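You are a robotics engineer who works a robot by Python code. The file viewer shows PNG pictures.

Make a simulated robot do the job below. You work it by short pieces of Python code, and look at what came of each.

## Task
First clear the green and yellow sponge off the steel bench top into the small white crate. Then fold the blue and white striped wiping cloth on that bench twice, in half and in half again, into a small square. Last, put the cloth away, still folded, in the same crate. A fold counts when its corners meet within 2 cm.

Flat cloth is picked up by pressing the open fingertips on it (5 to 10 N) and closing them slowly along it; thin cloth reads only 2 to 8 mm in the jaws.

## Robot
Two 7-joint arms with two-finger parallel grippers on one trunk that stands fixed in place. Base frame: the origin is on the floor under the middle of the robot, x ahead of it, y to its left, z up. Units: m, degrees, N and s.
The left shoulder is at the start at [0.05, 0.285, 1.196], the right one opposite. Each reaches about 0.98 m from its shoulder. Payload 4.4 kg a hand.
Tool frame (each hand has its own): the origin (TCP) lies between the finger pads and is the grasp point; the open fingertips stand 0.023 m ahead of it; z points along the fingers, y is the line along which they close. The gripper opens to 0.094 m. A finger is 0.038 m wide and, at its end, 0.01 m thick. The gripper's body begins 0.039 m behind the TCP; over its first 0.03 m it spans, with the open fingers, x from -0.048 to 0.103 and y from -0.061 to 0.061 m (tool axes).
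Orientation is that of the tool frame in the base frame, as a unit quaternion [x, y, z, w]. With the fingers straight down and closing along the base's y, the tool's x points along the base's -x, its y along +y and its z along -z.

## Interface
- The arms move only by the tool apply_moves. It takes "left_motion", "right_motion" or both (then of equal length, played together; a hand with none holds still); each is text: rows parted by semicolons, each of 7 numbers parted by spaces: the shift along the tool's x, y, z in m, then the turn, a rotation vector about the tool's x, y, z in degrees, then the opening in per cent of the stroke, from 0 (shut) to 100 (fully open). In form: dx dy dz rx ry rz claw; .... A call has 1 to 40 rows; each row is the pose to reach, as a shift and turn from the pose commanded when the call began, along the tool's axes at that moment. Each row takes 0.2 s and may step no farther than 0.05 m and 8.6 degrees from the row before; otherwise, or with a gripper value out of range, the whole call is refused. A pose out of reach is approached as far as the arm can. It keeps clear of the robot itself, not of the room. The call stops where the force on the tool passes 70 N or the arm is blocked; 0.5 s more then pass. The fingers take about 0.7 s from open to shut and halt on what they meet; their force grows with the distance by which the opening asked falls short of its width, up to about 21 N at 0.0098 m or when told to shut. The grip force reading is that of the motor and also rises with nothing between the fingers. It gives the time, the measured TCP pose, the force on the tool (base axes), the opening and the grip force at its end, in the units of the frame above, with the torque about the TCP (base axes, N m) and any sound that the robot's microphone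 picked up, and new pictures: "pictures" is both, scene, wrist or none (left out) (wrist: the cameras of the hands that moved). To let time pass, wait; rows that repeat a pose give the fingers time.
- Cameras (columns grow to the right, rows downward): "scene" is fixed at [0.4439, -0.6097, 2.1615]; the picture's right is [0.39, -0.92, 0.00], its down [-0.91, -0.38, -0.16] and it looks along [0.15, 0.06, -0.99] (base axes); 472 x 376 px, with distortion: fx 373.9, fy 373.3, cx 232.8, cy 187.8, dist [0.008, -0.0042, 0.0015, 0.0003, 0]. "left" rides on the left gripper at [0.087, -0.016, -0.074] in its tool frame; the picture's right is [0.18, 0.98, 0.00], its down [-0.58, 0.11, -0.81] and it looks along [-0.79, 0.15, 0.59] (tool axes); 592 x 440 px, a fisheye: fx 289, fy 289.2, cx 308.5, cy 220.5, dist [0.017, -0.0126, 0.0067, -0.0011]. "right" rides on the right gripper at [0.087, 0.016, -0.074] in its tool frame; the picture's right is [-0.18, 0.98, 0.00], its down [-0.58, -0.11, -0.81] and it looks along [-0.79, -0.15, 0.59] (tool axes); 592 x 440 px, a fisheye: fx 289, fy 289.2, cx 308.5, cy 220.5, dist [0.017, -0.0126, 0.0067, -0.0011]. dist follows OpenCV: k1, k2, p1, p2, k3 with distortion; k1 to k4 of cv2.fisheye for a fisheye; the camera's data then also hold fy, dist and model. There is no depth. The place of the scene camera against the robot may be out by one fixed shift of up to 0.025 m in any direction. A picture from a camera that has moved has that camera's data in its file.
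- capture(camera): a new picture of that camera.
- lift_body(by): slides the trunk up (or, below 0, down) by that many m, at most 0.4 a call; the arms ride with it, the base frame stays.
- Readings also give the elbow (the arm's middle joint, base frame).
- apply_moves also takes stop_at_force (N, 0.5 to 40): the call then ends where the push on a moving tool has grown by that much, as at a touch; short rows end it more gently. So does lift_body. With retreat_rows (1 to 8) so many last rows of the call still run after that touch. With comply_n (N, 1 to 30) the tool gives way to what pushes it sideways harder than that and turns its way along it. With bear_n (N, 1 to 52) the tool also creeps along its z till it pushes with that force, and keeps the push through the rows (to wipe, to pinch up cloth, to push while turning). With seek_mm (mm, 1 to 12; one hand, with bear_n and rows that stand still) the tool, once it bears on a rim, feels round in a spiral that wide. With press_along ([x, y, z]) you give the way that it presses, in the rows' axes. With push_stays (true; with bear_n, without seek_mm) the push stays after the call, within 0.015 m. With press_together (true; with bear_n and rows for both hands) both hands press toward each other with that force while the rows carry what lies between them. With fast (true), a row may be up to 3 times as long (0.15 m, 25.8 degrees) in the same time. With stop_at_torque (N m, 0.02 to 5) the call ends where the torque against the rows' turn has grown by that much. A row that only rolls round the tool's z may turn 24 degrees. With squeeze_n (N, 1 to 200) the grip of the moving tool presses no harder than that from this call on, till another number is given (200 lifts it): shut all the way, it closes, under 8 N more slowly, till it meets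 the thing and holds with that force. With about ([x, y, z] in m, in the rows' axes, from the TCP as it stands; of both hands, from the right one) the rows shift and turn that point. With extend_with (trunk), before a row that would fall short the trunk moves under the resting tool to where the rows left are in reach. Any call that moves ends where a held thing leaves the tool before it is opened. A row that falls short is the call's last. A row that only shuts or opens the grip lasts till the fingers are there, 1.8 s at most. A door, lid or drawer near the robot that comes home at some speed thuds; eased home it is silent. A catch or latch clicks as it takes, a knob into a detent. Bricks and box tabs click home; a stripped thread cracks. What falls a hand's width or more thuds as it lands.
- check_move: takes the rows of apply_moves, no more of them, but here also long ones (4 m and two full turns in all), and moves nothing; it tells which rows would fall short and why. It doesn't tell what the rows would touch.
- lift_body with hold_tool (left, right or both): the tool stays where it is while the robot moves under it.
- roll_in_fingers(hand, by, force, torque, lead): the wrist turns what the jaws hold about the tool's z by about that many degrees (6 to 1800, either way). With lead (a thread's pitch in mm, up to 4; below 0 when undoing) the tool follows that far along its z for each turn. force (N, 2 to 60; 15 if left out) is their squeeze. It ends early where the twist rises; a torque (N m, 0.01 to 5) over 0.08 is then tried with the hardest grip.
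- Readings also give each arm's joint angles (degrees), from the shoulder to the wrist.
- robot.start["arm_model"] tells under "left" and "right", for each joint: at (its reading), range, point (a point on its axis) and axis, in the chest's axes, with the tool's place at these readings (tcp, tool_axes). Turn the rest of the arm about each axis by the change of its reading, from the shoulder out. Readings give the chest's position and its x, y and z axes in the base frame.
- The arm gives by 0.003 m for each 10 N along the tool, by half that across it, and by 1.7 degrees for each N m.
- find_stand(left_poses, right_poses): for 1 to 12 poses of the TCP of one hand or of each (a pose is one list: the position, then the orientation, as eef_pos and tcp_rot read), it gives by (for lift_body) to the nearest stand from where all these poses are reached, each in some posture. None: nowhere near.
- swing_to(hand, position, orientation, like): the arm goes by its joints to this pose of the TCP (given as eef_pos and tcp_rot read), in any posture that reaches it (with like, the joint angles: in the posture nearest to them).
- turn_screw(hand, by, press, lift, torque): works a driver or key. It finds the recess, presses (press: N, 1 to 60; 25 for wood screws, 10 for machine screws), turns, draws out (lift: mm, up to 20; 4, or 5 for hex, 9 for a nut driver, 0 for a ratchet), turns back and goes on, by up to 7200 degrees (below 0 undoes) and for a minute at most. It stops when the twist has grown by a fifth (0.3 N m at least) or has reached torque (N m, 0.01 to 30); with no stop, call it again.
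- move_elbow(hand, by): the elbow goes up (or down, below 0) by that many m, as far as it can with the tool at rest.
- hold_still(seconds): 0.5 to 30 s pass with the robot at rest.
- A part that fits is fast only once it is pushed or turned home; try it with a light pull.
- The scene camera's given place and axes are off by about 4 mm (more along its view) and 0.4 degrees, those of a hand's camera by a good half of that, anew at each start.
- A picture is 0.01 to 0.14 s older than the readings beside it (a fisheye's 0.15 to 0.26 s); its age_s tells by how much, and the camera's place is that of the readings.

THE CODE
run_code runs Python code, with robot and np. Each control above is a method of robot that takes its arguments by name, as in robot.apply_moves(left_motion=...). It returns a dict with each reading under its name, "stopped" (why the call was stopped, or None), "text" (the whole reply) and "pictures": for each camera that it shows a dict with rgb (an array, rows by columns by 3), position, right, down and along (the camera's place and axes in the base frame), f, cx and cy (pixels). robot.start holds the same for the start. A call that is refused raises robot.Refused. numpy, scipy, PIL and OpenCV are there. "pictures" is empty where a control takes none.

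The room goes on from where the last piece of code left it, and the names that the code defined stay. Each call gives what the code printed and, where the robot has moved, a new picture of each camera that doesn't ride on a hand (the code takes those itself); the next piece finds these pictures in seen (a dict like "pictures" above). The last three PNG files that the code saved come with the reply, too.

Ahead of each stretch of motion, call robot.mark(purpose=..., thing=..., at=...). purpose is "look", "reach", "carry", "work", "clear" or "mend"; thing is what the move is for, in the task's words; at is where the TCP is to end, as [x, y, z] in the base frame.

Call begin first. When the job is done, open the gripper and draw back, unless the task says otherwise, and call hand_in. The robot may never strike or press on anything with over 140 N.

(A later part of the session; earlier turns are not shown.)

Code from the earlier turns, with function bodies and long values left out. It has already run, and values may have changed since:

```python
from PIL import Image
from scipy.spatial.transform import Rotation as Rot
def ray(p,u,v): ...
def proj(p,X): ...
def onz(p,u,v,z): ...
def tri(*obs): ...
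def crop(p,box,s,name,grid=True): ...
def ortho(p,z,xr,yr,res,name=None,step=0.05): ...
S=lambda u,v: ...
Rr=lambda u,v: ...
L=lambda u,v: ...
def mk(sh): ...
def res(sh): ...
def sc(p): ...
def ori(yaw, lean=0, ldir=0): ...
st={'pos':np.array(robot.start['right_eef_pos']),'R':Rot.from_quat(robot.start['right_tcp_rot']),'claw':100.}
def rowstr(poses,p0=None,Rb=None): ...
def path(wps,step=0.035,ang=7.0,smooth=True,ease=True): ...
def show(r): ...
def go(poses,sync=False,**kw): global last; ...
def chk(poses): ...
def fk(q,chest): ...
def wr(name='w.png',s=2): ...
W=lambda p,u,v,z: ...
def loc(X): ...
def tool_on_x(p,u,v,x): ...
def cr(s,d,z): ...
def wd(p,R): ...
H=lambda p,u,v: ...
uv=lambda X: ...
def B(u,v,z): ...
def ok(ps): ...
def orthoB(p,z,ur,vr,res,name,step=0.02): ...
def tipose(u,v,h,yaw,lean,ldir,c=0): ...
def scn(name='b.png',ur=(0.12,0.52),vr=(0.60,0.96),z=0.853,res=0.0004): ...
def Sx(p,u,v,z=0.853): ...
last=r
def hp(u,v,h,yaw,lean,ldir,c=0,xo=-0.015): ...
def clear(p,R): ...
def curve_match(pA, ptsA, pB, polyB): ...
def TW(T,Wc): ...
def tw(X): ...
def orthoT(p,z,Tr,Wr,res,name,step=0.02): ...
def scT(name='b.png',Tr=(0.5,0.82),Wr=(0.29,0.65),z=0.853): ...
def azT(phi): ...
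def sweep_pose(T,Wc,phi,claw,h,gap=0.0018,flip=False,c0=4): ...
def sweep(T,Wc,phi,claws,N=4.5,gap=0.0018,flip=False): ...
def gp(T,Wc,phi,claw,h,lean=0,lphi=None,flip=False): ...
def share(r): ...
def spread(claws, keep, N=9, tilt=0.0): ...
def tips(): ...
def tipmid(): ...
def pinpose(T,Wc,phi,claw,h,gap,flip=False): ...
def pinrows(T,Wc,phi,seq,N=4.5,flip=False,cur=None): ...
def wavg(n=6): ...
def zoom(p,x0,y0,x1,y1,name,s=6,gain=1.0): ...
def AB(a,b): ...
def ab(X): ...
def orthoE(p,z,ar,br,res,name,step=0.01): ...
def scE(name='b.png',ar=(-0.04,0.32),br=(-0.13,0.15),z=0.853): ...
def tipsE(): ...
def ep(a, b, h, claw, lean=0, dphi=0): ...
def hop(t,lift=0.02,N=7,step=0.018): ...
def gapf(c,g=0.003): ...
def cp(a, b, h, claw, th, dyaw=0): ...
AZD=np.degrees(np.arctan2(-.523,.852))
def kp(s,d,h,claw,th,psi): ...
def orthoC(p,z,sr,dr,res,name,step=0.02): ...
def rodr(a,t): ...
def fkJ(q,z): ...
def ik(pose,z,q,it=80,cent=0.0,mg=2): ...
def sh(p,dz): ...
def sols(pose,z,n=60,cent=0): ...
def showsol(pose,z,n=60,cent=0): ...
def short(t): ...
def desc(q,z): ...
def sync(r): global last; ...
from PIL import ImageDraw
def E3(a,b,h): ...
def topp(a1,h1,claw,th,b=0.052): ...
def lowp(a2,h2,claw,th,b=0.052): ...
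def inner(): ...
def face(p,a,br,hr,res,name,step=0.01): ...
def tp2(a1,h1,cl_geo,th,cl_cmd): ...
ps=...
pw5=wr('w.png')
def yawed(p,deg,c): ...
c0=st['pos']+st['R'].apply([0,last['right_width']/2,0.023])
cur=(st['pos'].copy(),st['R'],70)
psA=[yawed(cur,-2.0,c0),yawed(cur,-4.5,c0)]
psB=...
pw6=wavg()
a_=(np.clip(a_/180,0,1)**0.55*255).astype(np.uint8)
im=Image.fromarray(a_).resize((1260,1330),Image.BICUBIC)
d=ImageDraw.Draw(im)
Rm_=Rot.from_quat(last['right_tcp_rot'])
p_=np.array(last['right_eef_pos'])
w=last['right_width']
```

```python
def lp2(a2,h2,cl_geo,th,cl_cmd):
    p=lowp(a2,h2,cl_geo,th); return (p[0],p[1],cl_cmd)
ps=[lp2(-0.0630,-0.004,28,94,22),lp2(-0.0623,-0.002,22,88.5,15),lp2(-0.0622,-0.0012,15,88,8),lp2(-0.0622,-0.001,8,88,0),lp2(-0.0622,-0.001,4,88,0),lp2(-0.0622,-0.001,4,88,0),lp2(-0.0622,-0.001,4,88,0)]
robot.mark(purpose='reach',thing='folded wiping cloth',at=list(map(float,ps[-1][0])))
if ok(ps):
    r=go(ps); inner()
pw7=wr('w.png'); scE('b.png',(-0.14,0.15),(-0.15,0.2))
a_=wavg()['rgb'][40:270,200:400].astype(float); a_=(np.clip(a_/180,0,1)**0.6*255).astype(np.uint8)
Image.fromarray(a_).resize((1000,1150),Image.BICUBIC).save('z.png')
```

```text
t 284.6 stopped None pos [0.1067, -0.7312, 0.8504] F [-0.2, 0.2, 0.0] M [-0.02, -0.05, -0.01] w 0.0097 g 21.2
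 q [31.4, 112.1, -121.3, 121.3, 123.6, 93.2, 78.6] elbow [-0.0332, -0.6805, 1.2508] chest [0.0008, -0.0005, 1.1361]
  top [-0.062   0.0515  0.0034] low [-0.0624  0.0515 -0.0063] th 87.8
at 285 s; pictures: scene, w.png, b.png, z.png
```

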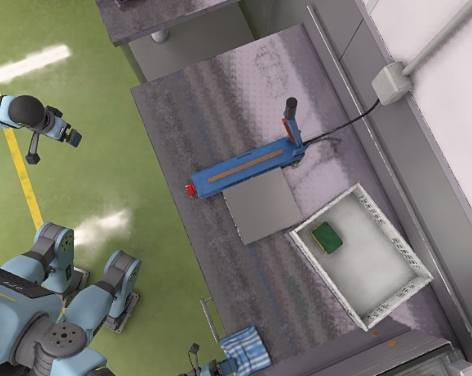

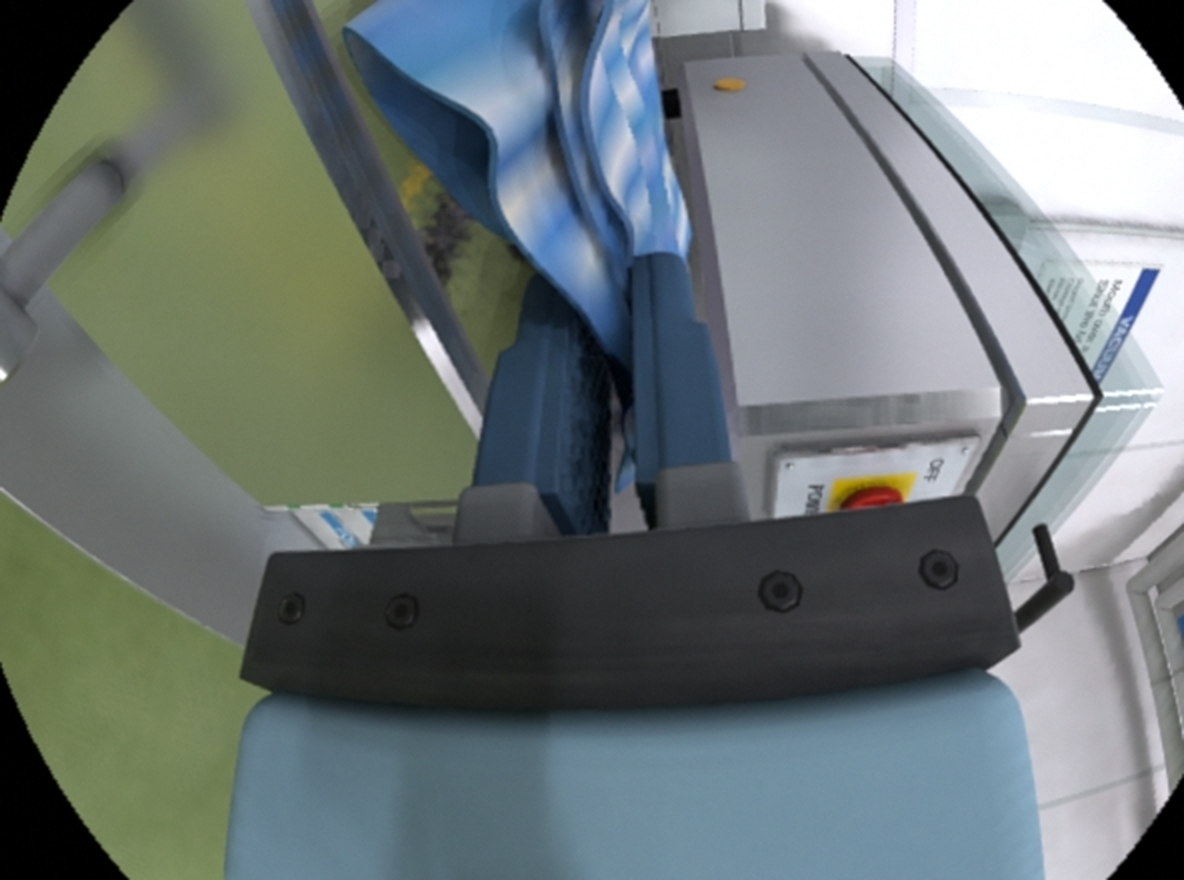

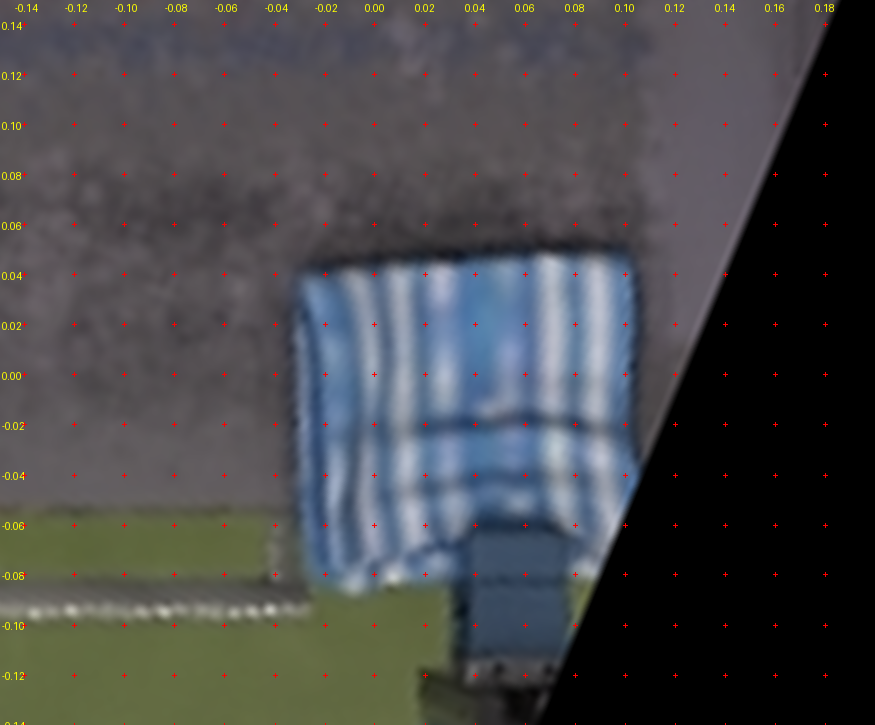

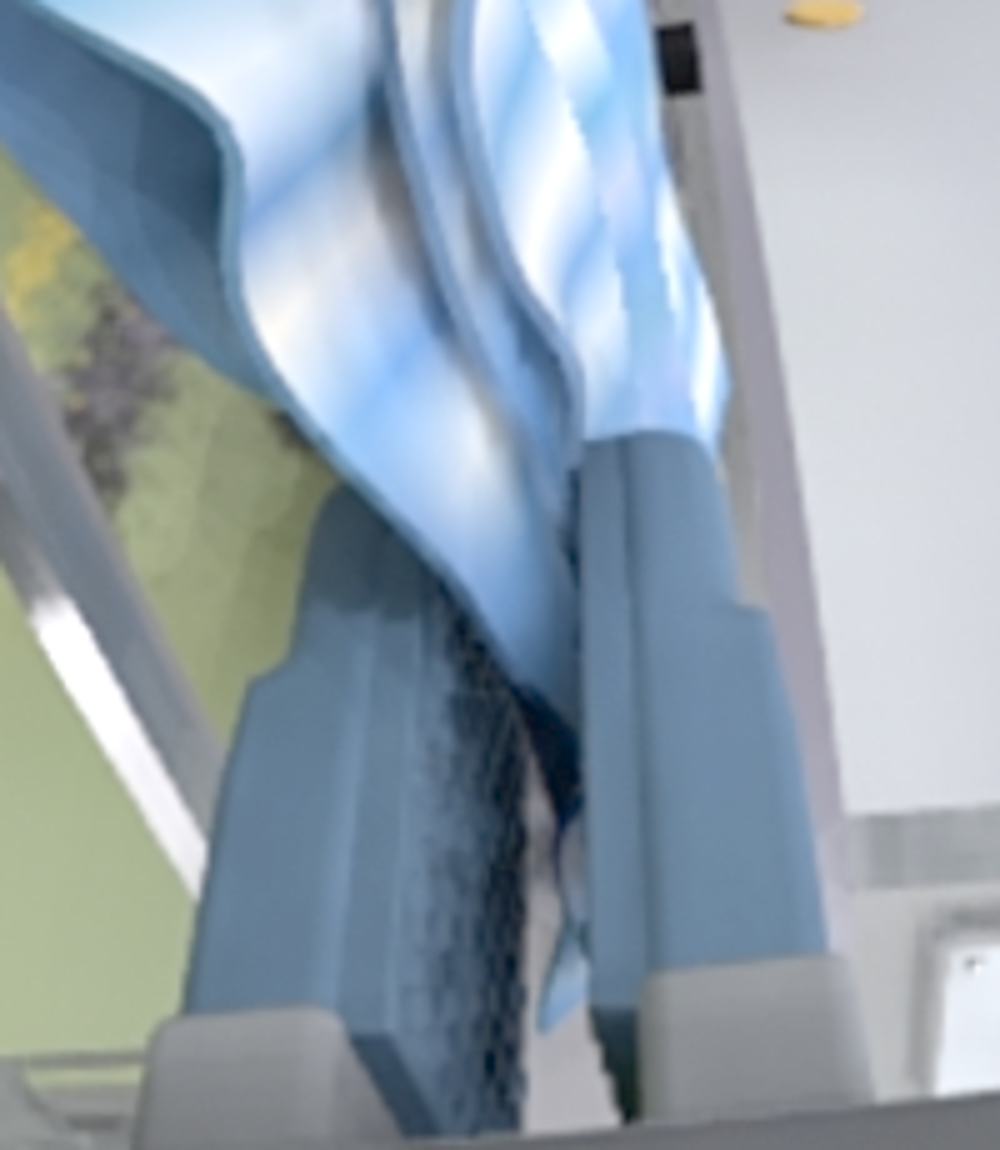

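```python
ps=path([cp(-0.062,0.052,0.02,0,87),cp(-0.052,0.052,0.055,0,83),cp(-0.030,0.052,0.090,0,78),cp(-0.010,0.052,0.115,0,75)],step=0.016)
robot.mark(purpose='carry',thing='folded wiping cloth',at=list(map(float,kp(0.225,0.12,0.03,0,38,12)[0])))
if ok(ps):
    r=go(ps); inner()
pw8=wr('w.png'); scE('b.png',(-0.14,0.15),(-0.15,0.2),z=0.93)
```

```text
t 287.1 stopped None pos [0.146, -0.7688, 0.9699] F [-0.7, -0.5, 0.3] M [-0.01, -0.01, 0.05] w 0.0096 g 21.3
 q [22.6, 135.1, -100.1, 128.3, 129.2, 59.9, 83.5] elbow [-0.0603, -0.5947, 1.3963] chest [0.0008, -0.0006, 1.1361]
  top [-0.0074  0.0506  0.1175] low [-0.0099  0.0505  0.1082] th 74.7
at 288 s; pictures: scene, w.png, b.png
```

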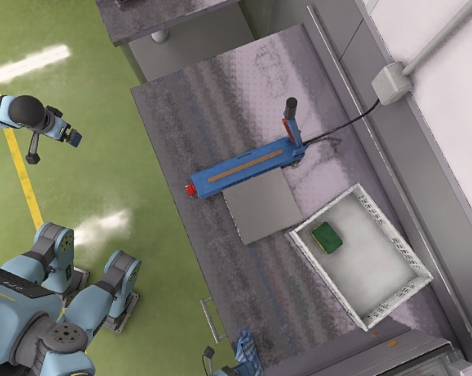

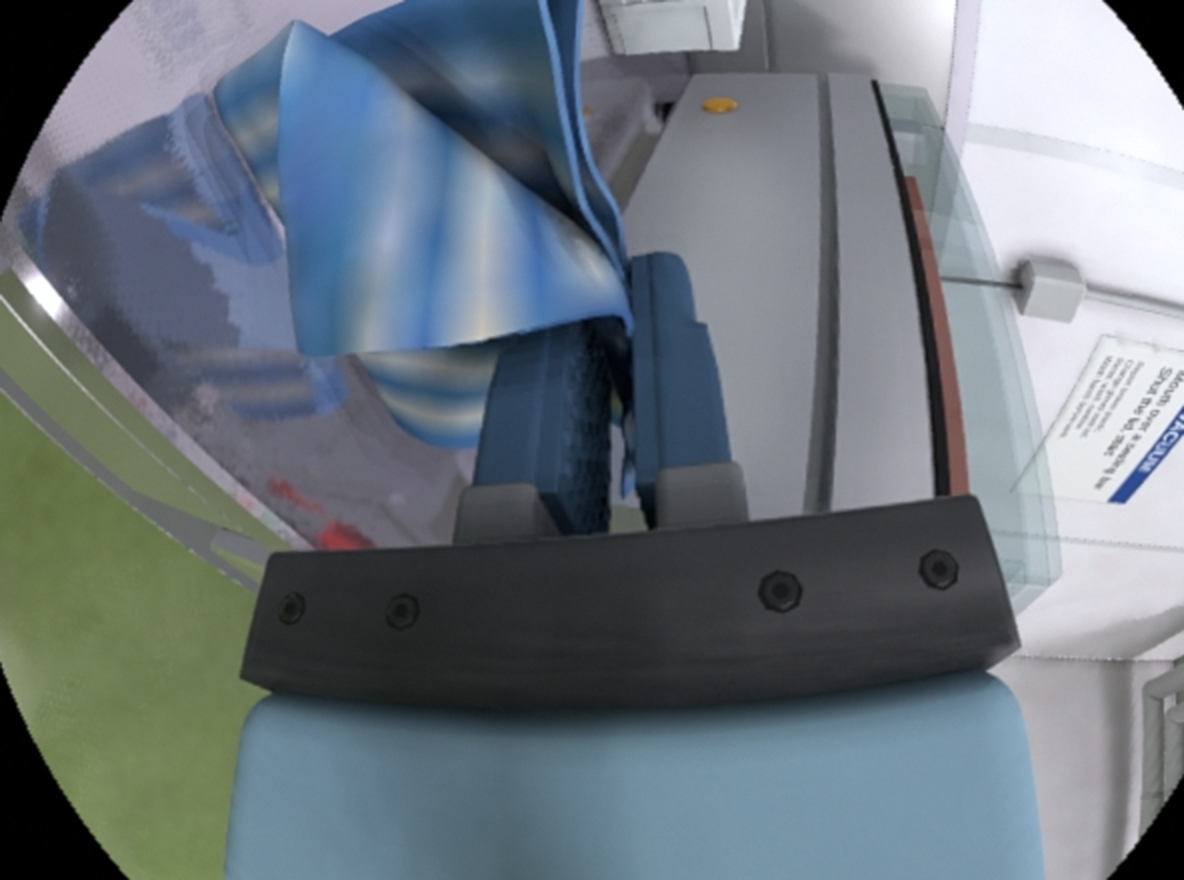

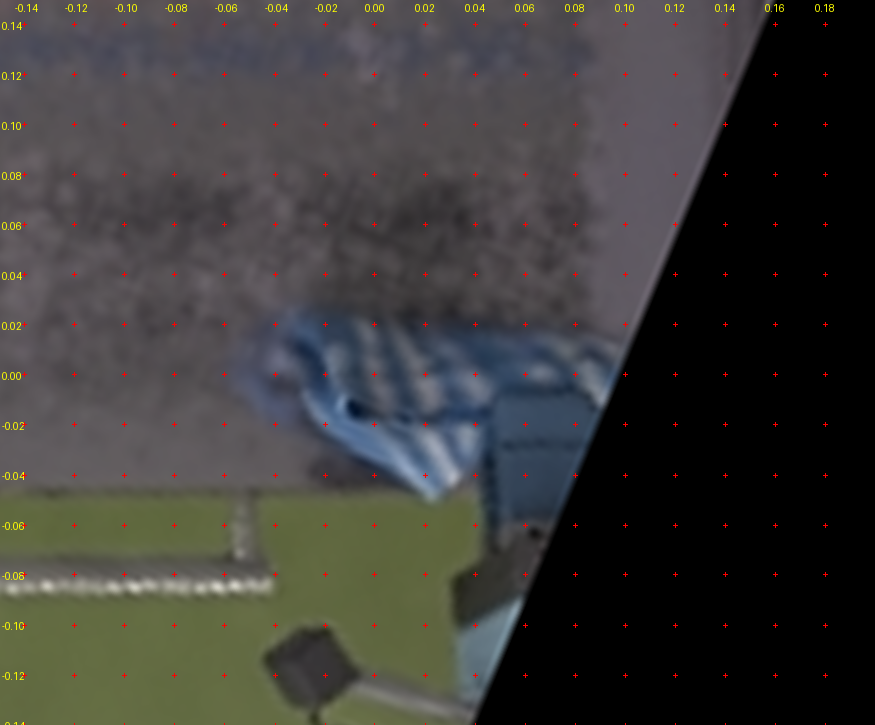

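```python
def sd(X):
    v=np.asarray(X)-cr(0,0,0); return np.array([v@(cr(1,0,0)-cr(0,0,0)),v@(cr(0,1,0)-cr(0,0,0)),X[2]-0.861]).round(3)
def descC(q,z):
    p,R,J,P=fkJ(q,z); zt=R[:,2]; tip=p+0.023*zt
    th=np.degrees(np.arccos(np.clip(-zt[2],-1,1))); az=AZD-np.degrees(np.arctan2(zt[1],zt[0])); roll=np.degrees(np.arcsin(R[2,0]))
    return f"q {np.round(q).astype(int)} tip {sd(tip)} ab {ab(tip)[:2].round(2)} th {th:.0f} psi {az:.0f} xup {roll:.0f} elbow {P[3].round(2)}"
qn=np.array(last['right_joint angles'])
for dz1,zend in [(0.10,1.05),(0.12,1.06)]:
    z=1.136+dz1; K=kp(0.215,0.19,0.135+(z-zend),0,72,16)
    for like in ([100,68,-110,30,85,-15,110],[100,68,-110,30,-95,15,-70]):
        qb,e,_=ik(K,z,like); print(dz1,e)
        for t in np.linspace(0,1,9): print('  ',descC(qn+(qb-qn)*t,z))
q_=qb.copy(); q_[3]=2; print('max reach',np.linalg.norm(fkJ(q_,1)[3][5]-fkJ(q_,1)[3][1]))
for j4 in (10,20,25,30): q_[3]=j4; print(j4,np.linalg.norm(fkJ(q_,1)[3][5]-fkJ(q_,1)[3][1]).round(4))
```

```text
0.1 1.0409852648713623e-07
   q [  23  135 -100  128  129   60   84] tip [ 0.236 -0.357  0.203] ab [-0.01  0.05] th 75 psi 13 xup 0 elbow [-0.06 -0.6   1.5 ]
   q [  33  127 -102  117  121   50   90] tip [ 0.25  -0.302  0.154] ab [0.05 0.05] th 73 psi 6 xup 6 elbow [-0.08 -0.63  1.43]
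   q [  43  119 -104  105  113   40   96] tip [ 0.253 -0.239  0.109] ab [0.11 0.04] th 71 psi -1 xup 9 elbow [-0.08 -0.66  1.37]
   q [  53  111 -106   94  105   31  102] tip [ 0.246 -0.167  0.077] ab [0.18 0.02] th 70 psi -5 xup 11 elbow [-0.06 -0.68  1.31]
   q [  63  103 -109   82   97   21  108] tip [ 0.235 -0.088  0.064] ab [ 0.25 -0.01] th 68 psi -7 xup 10 elbow [-0.02 -0.7   1.26]
   q [  73   94 -111   70   89   11  114] tip [ 0.222 -0.004  0.077] ab [ 0.33 -0.04] th 67 psi -6 xup 8 elbow [ 0.04 -0.71  1.23]
   q [  83   86 -113   59   81    2  120] tip [0.212 0.077 0.123] ab [ 0.41 -0.07] th 66 psi -2 xup 5 elbow [ 0.09 -0.7   1.22]
   q [  94   78 -115   47   73   -8  126] tip [0.208 0.146 0.205] ab [ 0.48 -0.09] th 68 psi 6 xup 2 elbow [ 0.15 -0.69  1.23]
   q [ 104   70 -117   36   65  -18  132] tip [0.215 0.19  0.321] ab [ 0.52 -0.09] th 72 psi 16 xup -0 elbow [ 0.21 -0.67  1.26]
0.1 1.0388933984531442e-07
   q [  23  135 -100  128  129   60   84] tip [ 0.236 -0.357  0.203] ab [-0.01  0.05] th 75 psi 13 xup 0 elbow [-0.06 -0.6   1.5 ]
   q [  33  127 -102  117   99   55   67] tip [ 0.193 -0.302  0.169] ab [ 0.04 -0.  ] th 78 psi -13 xup -25 elbow [-0.08 -0.63  1.43]
   q [  43  119 -104  105   68   49   51] tip [ 0.154 -0.266  0.123] ab [ 0.06 -0.05] th 76 psi -34 xup -56 elbow [-0.08 -0.66  1.37]
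   q [  53  111 -106   94   38   44   34] tip [ 0.133 -0.23   0.069] ab [ 0.09 -0.08] th 67 psi -50 xup -66 elbow [-0.06 -0.68  1.31]
   q [  63  103 -109   82    7   39   18] tip [ 0.135 -0.172  0.023] ab [ 0.15 -0.09] th 53 psi -55 xup -33 elbow [-0.02 -0.7   1.26]
   q [  73   94 -111   70  -23   34    1] tip [ 0.156 -0.086  0.011] ab [ 0.24 -0.09] th 41 psi -44 xup 6 elbow [ 0.04 -0.71  1.23]
   q [  83   86 -113   59  -54   28  -15] tip [0.184 0.02  0.054] ab [ 0.35 -0.09] th 39 psi -16 xup 38 elbow [ 0.09 -0.7   1.22]
   q [  94   78 -115   47  -85   23  -32] tip [0.206 0.121 0.161] ab [ 0.45 -0.09] th 52 psi 6 xup 35 elbow [ 0.15 -0.69  1.23]
   q [ 104   70 -117   36 -115   18  -48] tip [0.215 0.19  0.321] ab [ 0.52 -0.09] th 72 psi 16 xup -0 elbow [ 0.21 -0.67  1.26]
0.12 2.063960893887974e-08
   q [  23  135 -100  128  129   60   84] tip [ 0.236 -0.357  0.223] ab [-0.01  0.05] th 75 psi 13 xup 0 elbow [-0.06 -0.6   1.52]
   q [  33  127 -102  117  121   50   90] tip [ 0.25  -0.303  0.173] ab [0.05 0.05] th 73 psi 6 xup 6 elbow [-0.08 -0.63  1.45]
   q [  43  119 -104  105  113   41   96] tip [ 0.253 -0.24   0.129] ab [0.11 0.04] th 71 psi -1 xup 10 elbow [-0.08 -0.66  1.39]
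   q [  53  111 -106   94  105   31  102] tip [ 0.247 -0.169  0.095] ab [0.18 0.02] th 70 psi -5 xup 11 elbow [-0.06 -0.68  1.33]
   q [  63  103 -109   82   96   21  109] tip [ 0.236 -0.091  0.081] ab [ 0.25 -0.01] th 68 psi -7 xup 10 elbow [-0.02 -0.7   1.28]
   q [  73   94 -111   70   88   12  115] tip [ 0.223 -0.007  0.093] ab [ 0.33 -0.04] th 66 psi -6 xup 8 elbow [ 0.04 -0.71  1.25]
   q [  83   86 -113   59   80    2  121] tip [0.213 0.074 0.137] ab [ 0.41 -0.07] th 66 psi -2 xup 5 elbow [ 0.09 -0.7   1.24]
   q [  92   78 -115   47   72   -7  127] tip [0.209 0.144 0.217] ab [ 0.47 -0.09] th 68 psi 6 xup 2 elbow [ 0.15 -0.69  1.25]
   q [ 102   70 -117   36   64  -17  134] tip [0.215 0.19  0.331] ab [ 0.52 -0.09] th 72 psi 16 xup -0 elbow [ 0.21 -0.67  1.28]
0.12 2.1194453402572988e-08
   q [  23  135 -100  128  129   60   84] tip [ 0.236 -0.357  0.223] ab [-0.01  0.05] th 75 psi 13 xup 0 elbow [-0.06 -0.6   1.52]
   q [  33  127 -102  117   99   55   67] tip [ 0.193 -0.302  0.188] ab [ 0.04 -0.  ] th 78 psi -13 xup -25 elbow [-0.08 -0.63  1.45]
   q [  43  119 -104  105   68   49   51] tip [ 0.154 -0.268  0.141] ab [ 0.06 -0.05] th 75 psi -34 xup -55 elbow [-0.08 -0.66  1.39]
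   q [  53  111 -106   94   37   44   35] tip [ 0.134 -0.232  0.085] ab [ 0.09 -0.08] th 66 psi -50 xup -66 elbow [-0.06 -0.68  1.33]
   q [  63  103 -109   82    6   38   19] tip [ 0.138 -0.176  0.038] ab [ 0.15 -0.09] th 52 psi -55 xup -33 elbow [-0.02 -0.7   1.28]
   q [  73   94 -111   70  -24   33    2] tip [ 0.161 -0.089  0.024] ab [ 0.24 -0.08] th 40 psi -43 xup 6 elbow [ 0.04 -0.71  1.25]
   q [  83   86 -113   59  -55   28  -14] tip [0.189 0.017 0.067] ab [ 0.34 -0.08] th 38 psi -14 xup 37 elbow [ 0.09 -0.7   1.24]
   q [  92   78 -115   47  -86   22  -30] tip [0.209 0.119 0.173] ab [ 0.45 -0.08] th 52 psi 7 xup 34 elbow [ 0.15 -0.69  1.25]
   q [ 102   70 -117   36 -116   17  -46] tip [0.215 0.19  0.331] ab [ 0.52 -0.09] th 72 psi 16 xup -0 elbow [ 0.21 -0.67  1.28]
max reach 0.8205697442125067
10 0.8204
20 0.8145
25 0.8092
30 0.8024
at 288 s; pictures: none, as the robot has not moved
```

```python
def lay(dz): return [sh(p,dz) for p in [kp(0.21,0.185,0.235-0.095*0+0,0,72,16)]]
dzT=-0.095
tail=[sh(p,dzT) for p in [kp(0.21,0.185,0.14,0,72,16),kp(0.21,0.19,0.115,0,70,16),kp(0.21,0.15,0.085,0,55,15),kp(0.215,0.128,0.055,0,44,14),kp(0.24,0.128,0.028,0,38,14)]]
for name,(p1,p2,p3,p4) in {'str':(12,12,12,14),'l1':(5,-2,-4,4),'l2':(0,-12,-15,0),'l3':(-5,-22,-25,-5),'r1':(18,25,28,22)}.items():
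    seq=[kp(0.235,-0.28,0.16,0,75,p1),kp(0.225,-0.17,0.225,0,74,p2),kp(0.215,-0.05,0.255,0,72,p3),kp(0.21,0.08,0.255,0,72,p4),kp(0.21,0.185,0.235,0,72,16)]
    print(name,short(chk(seq+tail)))
```

```text
str row 10 (row 10: joint 1, 5 at its end (1 is at the shoulder); short by 0.005 m and 1.0 degrees
l1 row 10 (row 10: joint 1 at its end (1 is at the shoulder); short by 0.006 m and 1.0 degrees
l2 every row is in reach
l3 every row is in reach
r1 row 2, 3, 4, 10 (row 2: joint 2, 5 at its end (1 is at the shoulder); short by 0.007 m and 1.0 degrees
at 289 s; pictures: scene
```

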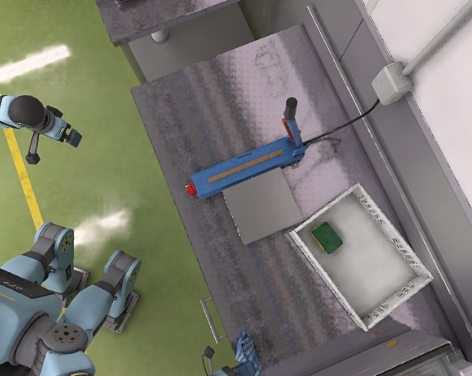

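```python
def carry(p1,p2,p3,p4): return [kp(0.235,-0.28,0.16,0,75,p1),kp(0.225,-0.17,0.225,0,74,p2),kp(0.215,-0.05,0.255,0,72,p3),kp(0.21,0.08,0.255,0,72,p4),kp(0.21,0.185,0.235,0,72,16)]
ext=[sh(p,dzT) for p in [kp(0.25,0.13,0.022,0,38,14),kp(0.26,0.13,0.022,0,38,14),kp(0.24,0.125,0.02,30,32,14),kp(0.22,0.12,0.02,30,26,14),kp(0.18,0.12,0.02,30,24,10),kp(0.18,0.15,0.02,30,35,10)]]
for name,pp in {'l2':(0,-12,-15,0),'l3':(-5,-22,-25,-5),'l4':(-10,-30,-35,-10)}.items():
    ps=path(carry(*pp),step=0.035,ang=7)
    print(name,len(ps),chk(ps+tail+ext)[:330]); 
```

```text
l2 18 right hand would fall short: row 27 (row 27: joint 4 at its end (1 is at the shoulder); short by 0.018 m and 6.0 degrees; another posture of the arm reaches the last pose; with extend_with the robot looks for a place from which the rows are in reach)
l3 18 right hand would fall short: row 27 (row 27: joint 4 at its end (1 is at the shoulder); short by 0.019 m and 6.0 degrees; another posture of the arm reaches the last pose; with extend_with the robot looks for a place from which the rows are in reach)
l4 19 right hand would fall short: row 28 (row 28: the arm is stretched; short by 0.019 m and 6.0 degrees; another posture of the arm reaches the last pose; with extend_with the robot looks for a place from which the rows are in reach)
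at 289 s; pictures: scene
```

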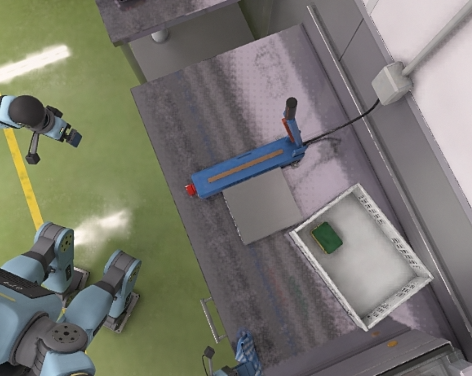

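```python
wps=[kp(0.228,-0.28,0.16,0,75,-2),kp(0.21,-0.17,0.228,0,74,-18),kp(0.203,-0.05,0.258,0,72,-21),kp(0.205,0.08,0.256,0,72,-3),kp(0.21,0.185,0.238,0,72,16)]
ps=path(wps,step=0.032,ang=6.5)
print(len(ps),max(max(uv(p+R.apply(c))[0] for c in [(-0.048,0,-0.07),(-0.05,0,-0.162)]) for p,R,_ in ps))
robot.mark(purpose='carry',thing='folded wiping cloth',at=list(map(float,kp(0.235,0.125,0.028,0,38,14)[0])))
if ok(ps+tail+ext[:2]):
    r=go(ps,sync=True); print(sd(tipmid()))
pw9=wr('w.png')
def scC(name='b.png',z=0.865,sr=(-0.03,0.39),dr=(-0.04,0.29)):
    ps_=[robot.capture(camera='scene')['pictures']['scene'] for _ in range(4)]
    p=sc(ps_[0]); p['rgb']=np.mean([x['rgb'].astype(float) for x in ps_],0).astype(np.uint8)
    orthoC(p,z,sr,dr,0.0004,name); return p
pS=scC(z=1.03)
```

```text
20 0.5102
t 294.1 stopped None pos [0.6259, -1.0326, 1.1025] F [0.6, 0.7, 0.6] M [-0.01, 0.01, 0.01] w 0.0096 g 20.8
 q [-56.3, 124.4, -5.7, 37.5, 112.8, -2.5, 135.0] elbow [0.2575, -0.6339, 1.2494] chest [0.001, -0.0002, 1.1344]
 synced; err 0.0055

[0.211 0.189 0.234]
at 295 s; pictures: scene, w.png, b.png
```

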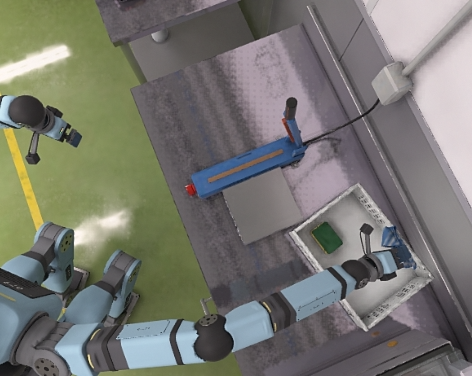

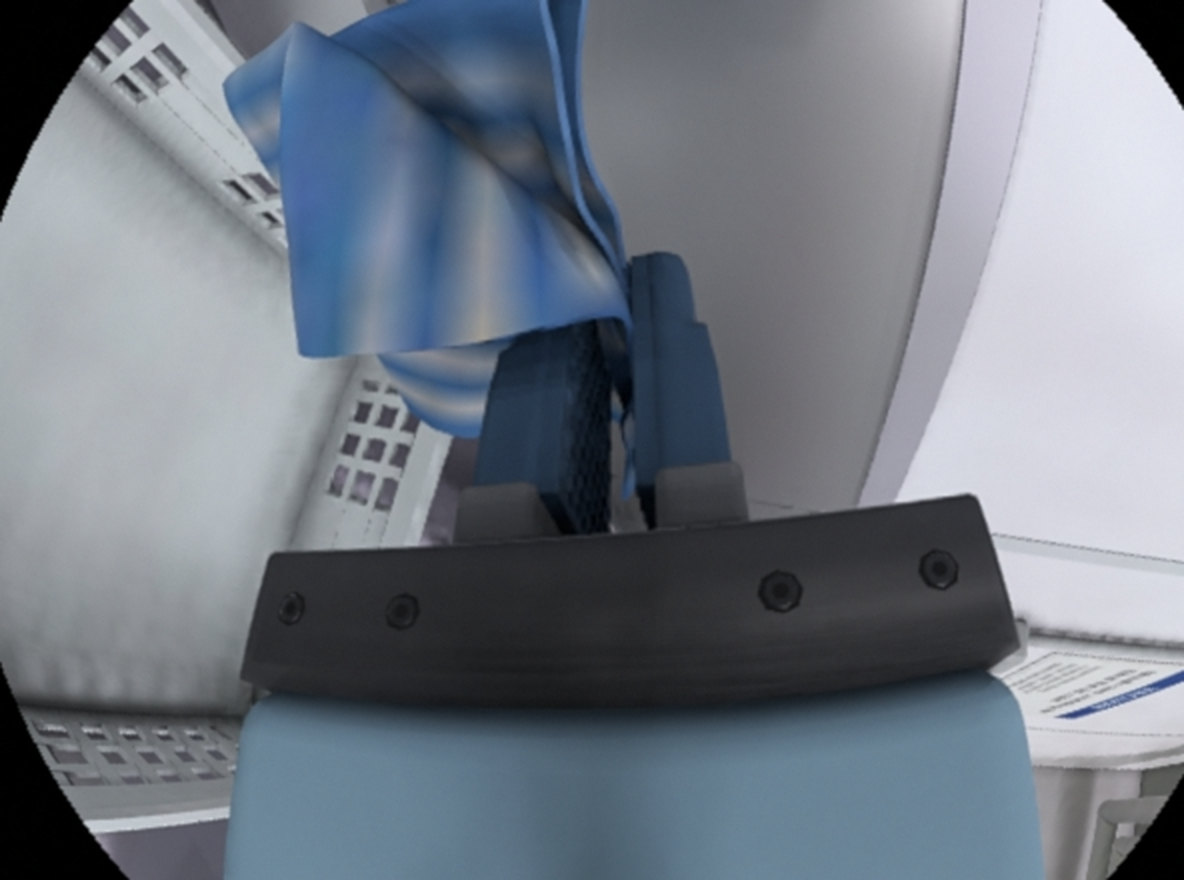

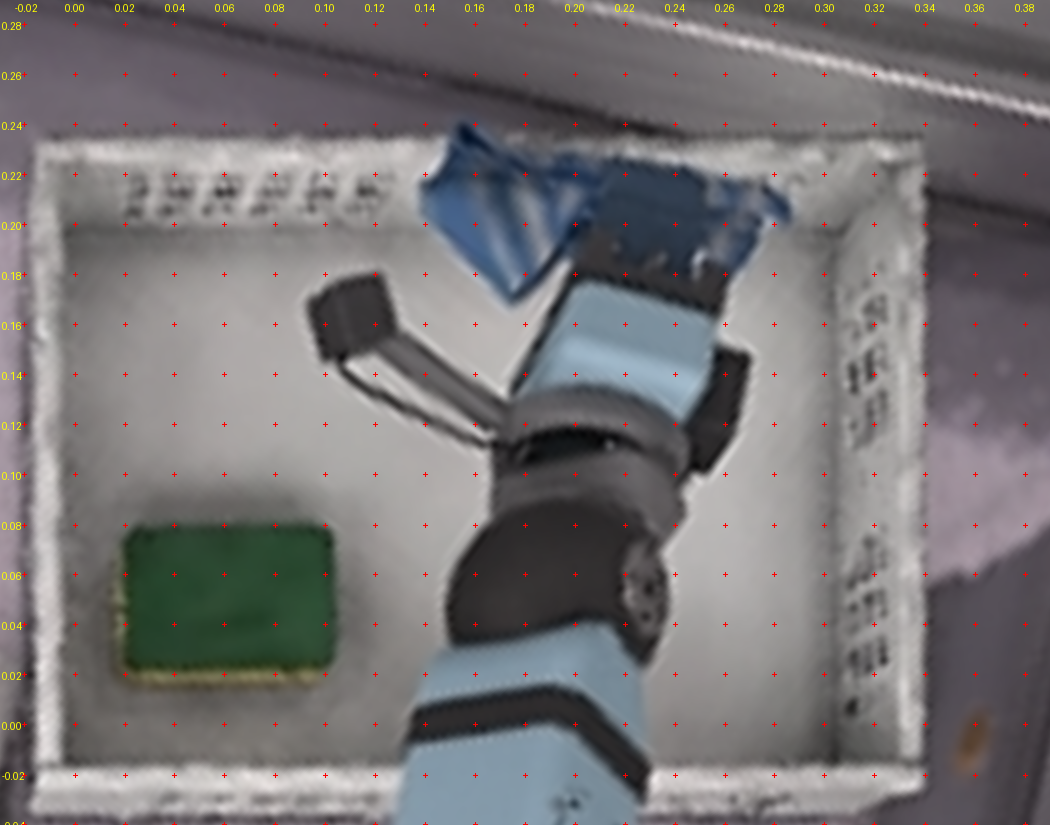

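```python
def ray2(p,u,v):
    # ray through 2x pixel
    X=W(p,u,v,0.861); o=np.array(p['position']); 
    return X
def tri2(pw,uv2,sdz):
    o=np.array(pS['position']); Q=cr(*sdz); ts=np.linspace(0.75,1.25,2001)
    P=o+ts[:,None]*(Q-o); m=proj(pw,P); e=np.linalg.norm(m-(np.array(uv2)/2-0.25),axis=1); i=e.argmin(); return sd(P[i]),round(e[i],1)
print('tip',tri2(pw9,(302,354),(0.174,0.168,1.03)))
print('bend',tri2(pw9,(297,22),(0.139,0.214,1.03)))
print('cam',sd(pw9['position']))
# bottom-left from two wrist views
for name,px in [('bl',(225,88)),('br',(440,432))]:
    best=None
    for h in np.arange(0.09,0.16,0.01):
        ss,dd=np.meshgrid(np.arange(0.05,0.35,0.001),np.arange(0.1,0.32,0.001))
        P=cr(0,0,0.861+h)+ss.reshape(-1,1)*(cr(1,0,0)-cr(0,0,0))+dd.reshape(-1,1)*(cr(0,1,0)-cr(0,0,0))
        e=np.linalg.norm(proj(pw9,P)-np.array(px)/2,axis=1); print(name,sd(P[e.argmin()]),end='; ')
    print()
print(chk([sh(kp(0.21,0.185,0.14,0,72,16),dzT)]+tail+ext[:3])[:300])
```

```text
tip (array([0.168, 0.159, 0.196]), np.float64(14.6))
bend (array([0.136, 0.207, 0.187]), np.float64(6.8))
cam [0.105 0.128 0.28 ]
bl [0.157 0.247 0.09 ]; bl [0.154 0.24  0.1  ]; bl [0.152 0.234 0.11 ]; bl [0.149 0.228 0.12 ]; bl [0.146 0.222 0.13 ]; bl [0.143 0.216 0.14 ]; bl [0.141 0.209 0.15 ]; bl [0.138 0.203 0.16 ]; 
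br [0.349 0.191 0.09 ]; br [0.34  0.189 0.1  ]; br [0.327 0.185 0.11 ]; br [0.314 0.182 0.12 ]; br [0.301 0.179 0.13 ]; br [0.288 0.175 0.14 ]; br [0.275 0.172 0.15 ]; br [0.261 0.168 0.16 ]; 
right hand would fall short: row 7, 8, 9 (row 7: joint 1, 5 at its end (1 is at the shoulder); short by 0.008 m and 0.0 degrees; another posture of the arm reaches the last pose; with extend_with the robot looks for a place from which the rows are in reach)
at 297 s; pictures: scene
```

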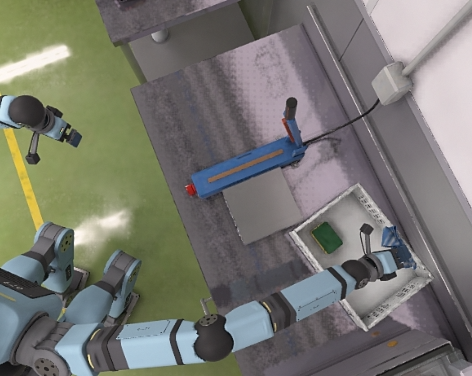

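```python
cur=(st['pos'].copy(),st['R'],0)
T2=[kp(0.21,0.19,0.115,0,70,16),kp(0.21,0.15,0.085,0,55,15),kp(0.21,0.128,0.055,0,44,14),kp(0.225,0.128,0.028,0,38,14),kp(0.24,0.13,0.022,0,38,14),kp(0.25,0.13,0.022,0,38,14),kp(0.26,0.13,0.022,0,38,14),kp(0.23,0.125,0.02,30,32,14),kp(0.20,0.12,0.02,30,28,12),kp(0.18,0.12,0.02,30,26,10),kp(0.18,0.15,0.02,30,35,10)]
for dz in [-0.095,-0.115,-0.14,-0.17,-0.2]:
    print(dz,chk([sh(p,dz) for p in T2])[:200])
```

```text
-0.095 right hand would fall short: row 6, 7, 8, 9, 11 (row 6: joint 1, 5 at its end (1 is at the shoulder); short by 0.01 m and 0.0 degrees; another posture of the arm reaches the last pose; with extend_wit
-0.115 right hand would fall short: row 7, 8, 11 (row 7: joint 1, 5 at its end (1 is at the shoulder); short by 0.011 m and 0.0 degrees; another posture of the arm reaches the last pose; with extend_with the
-0.14 right hand would fall short: row 7 (row 7: joint 1 at its end (1 is at the shoulder); short by 0.007 m and 0.0 degrees; another posture of the arm reaches the last pose; with extend_with the robot loo
-0.17 every row is in reach
-0.2 every row is in reach
at 297 s; pictures: scene
```

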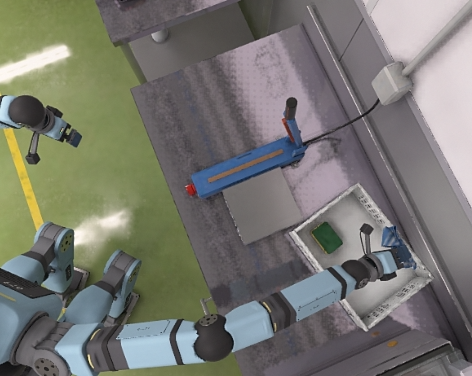

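```python
r=robot.lift_body(by=-0.10); sync(r); print(sd(tipmid()))
r=robot.lift_body(by=-0.07,hold_tool='right'); sync(r); print(sd(tipmid()), r['stopped'])
wps=[kp(0.207,0.184,0.120,0,68,14),kp(0.204,0.162,0.104,0,58,13),kp(0.201,0.140,0.083,0,47,12),kp(0.20,0.128,0.066,0,40,12)]
ps=path(wps,step=0.012,ang=4)
fut=[kp(0.225,0.128,0.035,0,38,12),kp(0.24,0.128,0.022,0,38,12)]
if ok(ps+fut):
    r=go(ps,sync=True); print(sd(tipmid()))
pw10=wr('w.png'); pS=scC(z=0.875)
```

```text
t 298.5 stopped None pos [0.6255, -1.0303, 1.0042] F [0.4, 0.0, -0.1] M [0.02, 0.01, -0.01] w 0.0096 g 21.3
 q [-56.5, 124.6, -6.3, 37.6, 113.0, -2.2, 135.6] elbow [0.2602, -0.6318, 1.1493] chest [-0.0006, 0.0007, 1.0388]
[0.209 0.187 0.136]
t 300.4 stopped None pos [0.6259, -1.0319, 1.0023] F [1.4, -0.5, 0.0] M [0.01, 0.0, -0.02] w 0.0096 g 20.8
 q [-50.7, 121.6, 6.9, 34.8, 113.9, -12.1, 118.3] elbow [0.2336, -0.644, 1.0896] chest [0.0009, 0.0003, 0.9656]
[0.21  0.189 0.134] None
t 303.1 stopped None pos [0.5831, -0.9967, 0.9455] F [0.8, -0.5, 0.3] M [0.0, -0.01, 0.01] w 0.0043 g 21.0
 q [-49.4, 117.1, 19.5, 35.1, 123.6, -46.6, 94.6] elbow [0.2123, -0.6549, 1.0788] chest [0.0008, 0.0004, 0.9656]
 synced; err 0.0012

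[0.2   0.127 0.067]
at 303 s; pictures: scene, w.png, b.png
```

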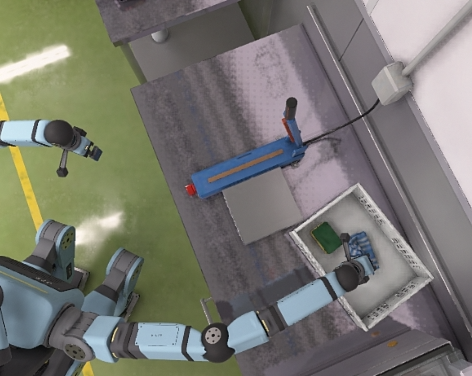

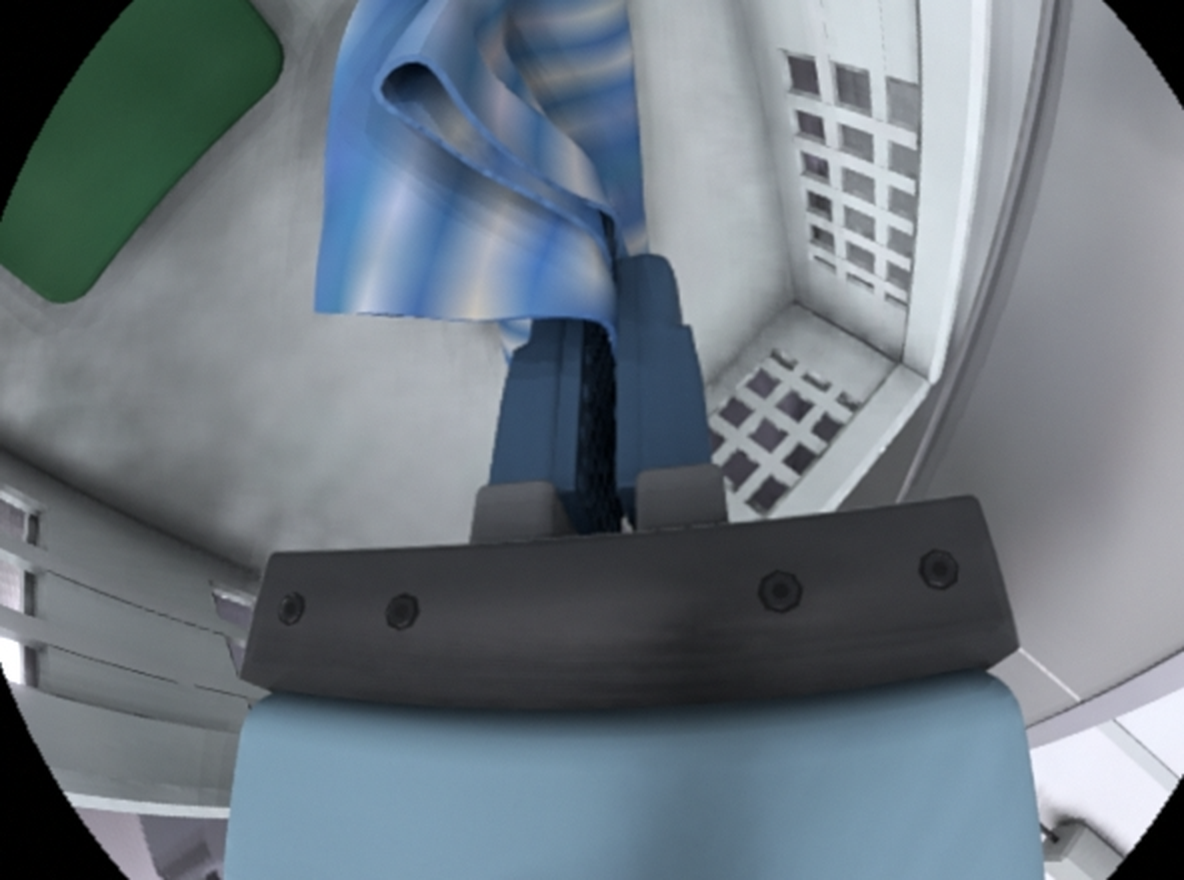

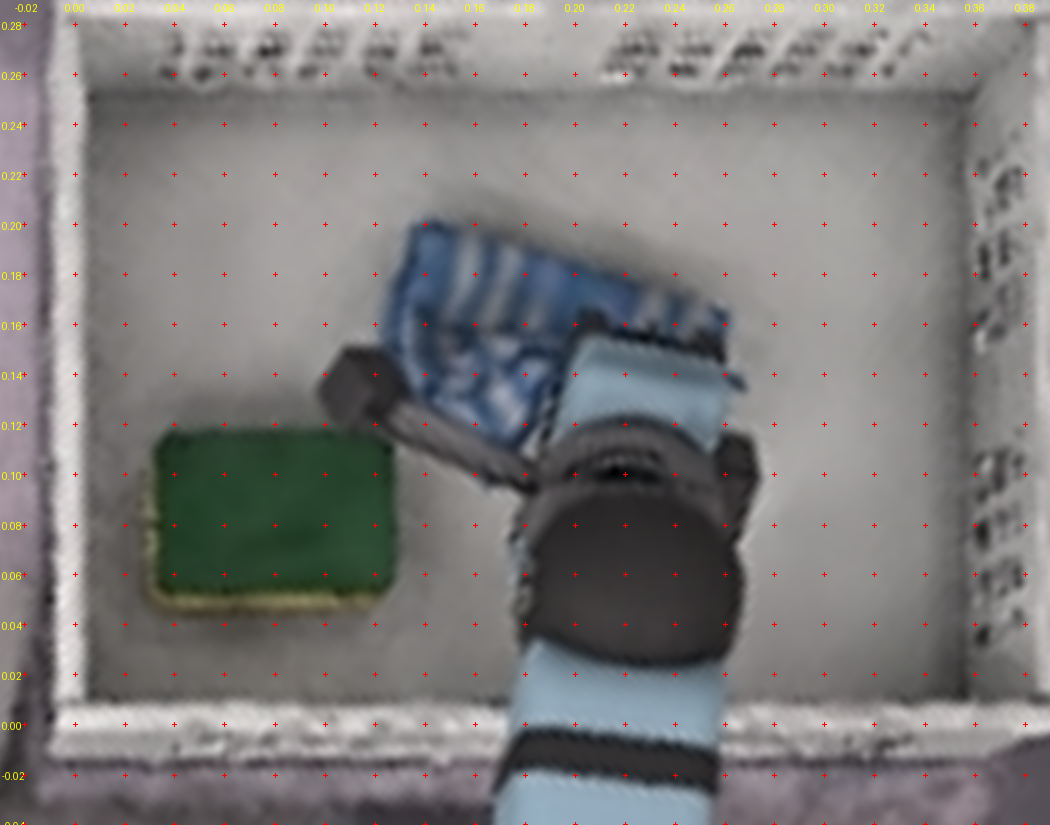

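```python
es=cr(1,0,0)-cr(0,0,0); ed=cr(0,1,0)-cr(0,0,0)
def rayC(p,px,hs):
    X=W(p,px[0],px[1],0.861)
    return X
print(rayC(pw10,(316,312),0))
def rayh(p,px,hs):
    ss,dd=np.meshgrid(np.arange(0.0,0.36,0.001),np.arange(-0.02,0.28,0.001)); out=[]
    for h in hs:
        P=cr(0,0,0.861+h)+ss.reshape(-1,1)*es+dd.reshape(-1,1)*ed
        e=np.linalg.norm(proj(p,P)-(np.array(px)/2-0.25),axis=1); out.append(tuple(sd(P[e.argmin()])))
    return out
print('cam',sd(pw10['position']))
for n,px in [('flap',(316,312)),('BA',(392,78)),('edge',(335,60))]: print(n,np.array(rayh(pw10,px,[0.0,0.015,0.03,0.045,0.06,0.075])).tolist())
orthoC(pS,0.89,(0.08,0.30),(0.0,0.22),0.0002,'b.png',0.01);
orthoC(pw10,0.952,(0.05,0.36),(-0.05,0.1),0.0003,'c.png',0.01);
```

```text
[ 0.56256148 -0.96554835  0.861     ]
cam [0.105 0.098 0.152]
flap [[0.181, 0.079, 0.0], [0.173, 0.081, 0.015], [0.166, 0.083, 0.03], [0.158, 0.085, 0.045], [0.151, 0.086, 0.06], [0.143, 0.088, 0.075]]
BA [[0.145, 0.135, 0.0], [0.141, 0.131, 0.015], [0.137, 0.128, 0.03], [0.133, 0.124, 0.045], [0.129, 0.12, 0.06], [0.125, 0.117, 0.075]]
edge [[0.131, 0.126, 0.0], [0.128, 0.123, 0.015], [0.126, 0.12, 0.03], [0.123, 0.118, 0.045], [0.121, 0.115, 0.06], [0.118, 0.112, 0.075]]
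at 303 s; pictures: b.png, c.png
```

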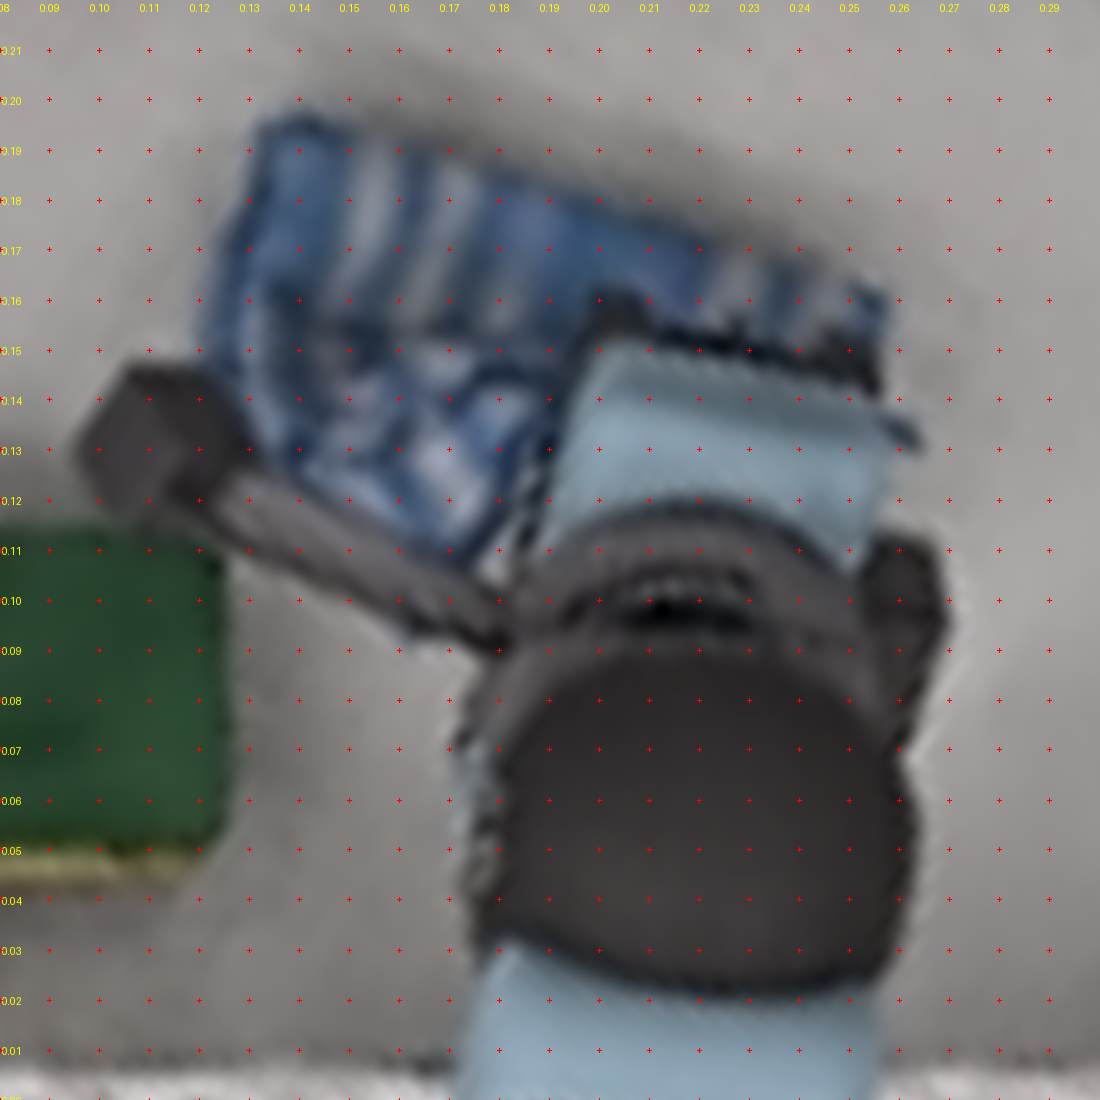

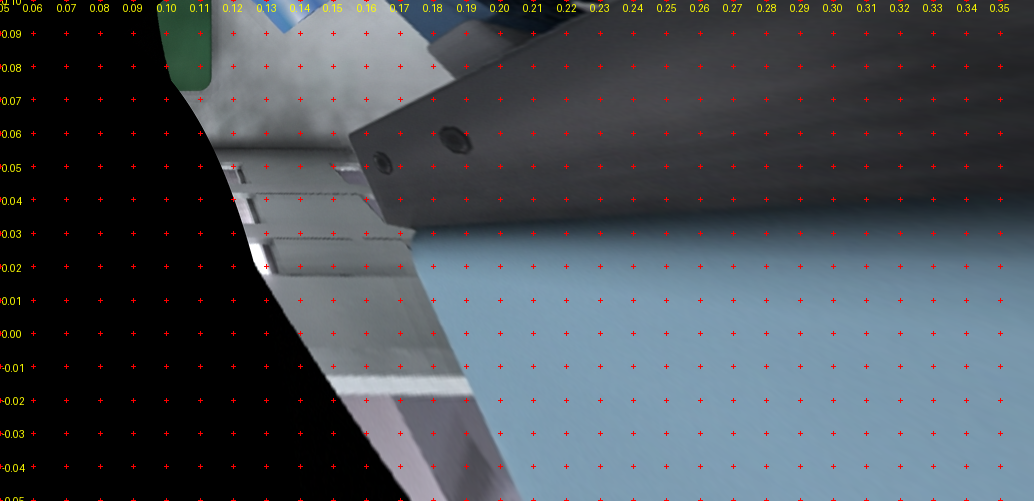

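```python
ps=path([kp(0.204,0.126,0.052,0,39,12),kp(0.214,0.125,0.040,0,38,12),kp(0.228,0.125,0.032,0,38,12)],step=0.008,ang=4)
if ok(ps):
    r=go(ps,sync=True); print(sd(tipmid()))
pw11=wr('w.png'); pS=scC(z=0.875,sr=(0.05,0.37),dr=(-0.02,0.27))
```

```text
t 305.0 stopped None pos [0.567, -1.0201, 0.9096] F [0.2, -0.2, -0.5] M [-0.02, -0.05, 0.03] w 0.0043 g 21.4
 q [-57.5, 116.0, 24.1, 28.8, 128.7, -48.1, 88.8] elbow [0.2209, -0.66, 1.0504] chest [0.0009, 0.0004, 0.9656]
 synced; err 0.0015

[0.228 0.125 0.03 ]
at 305 s; pictures: scene, w.png, b.png
```

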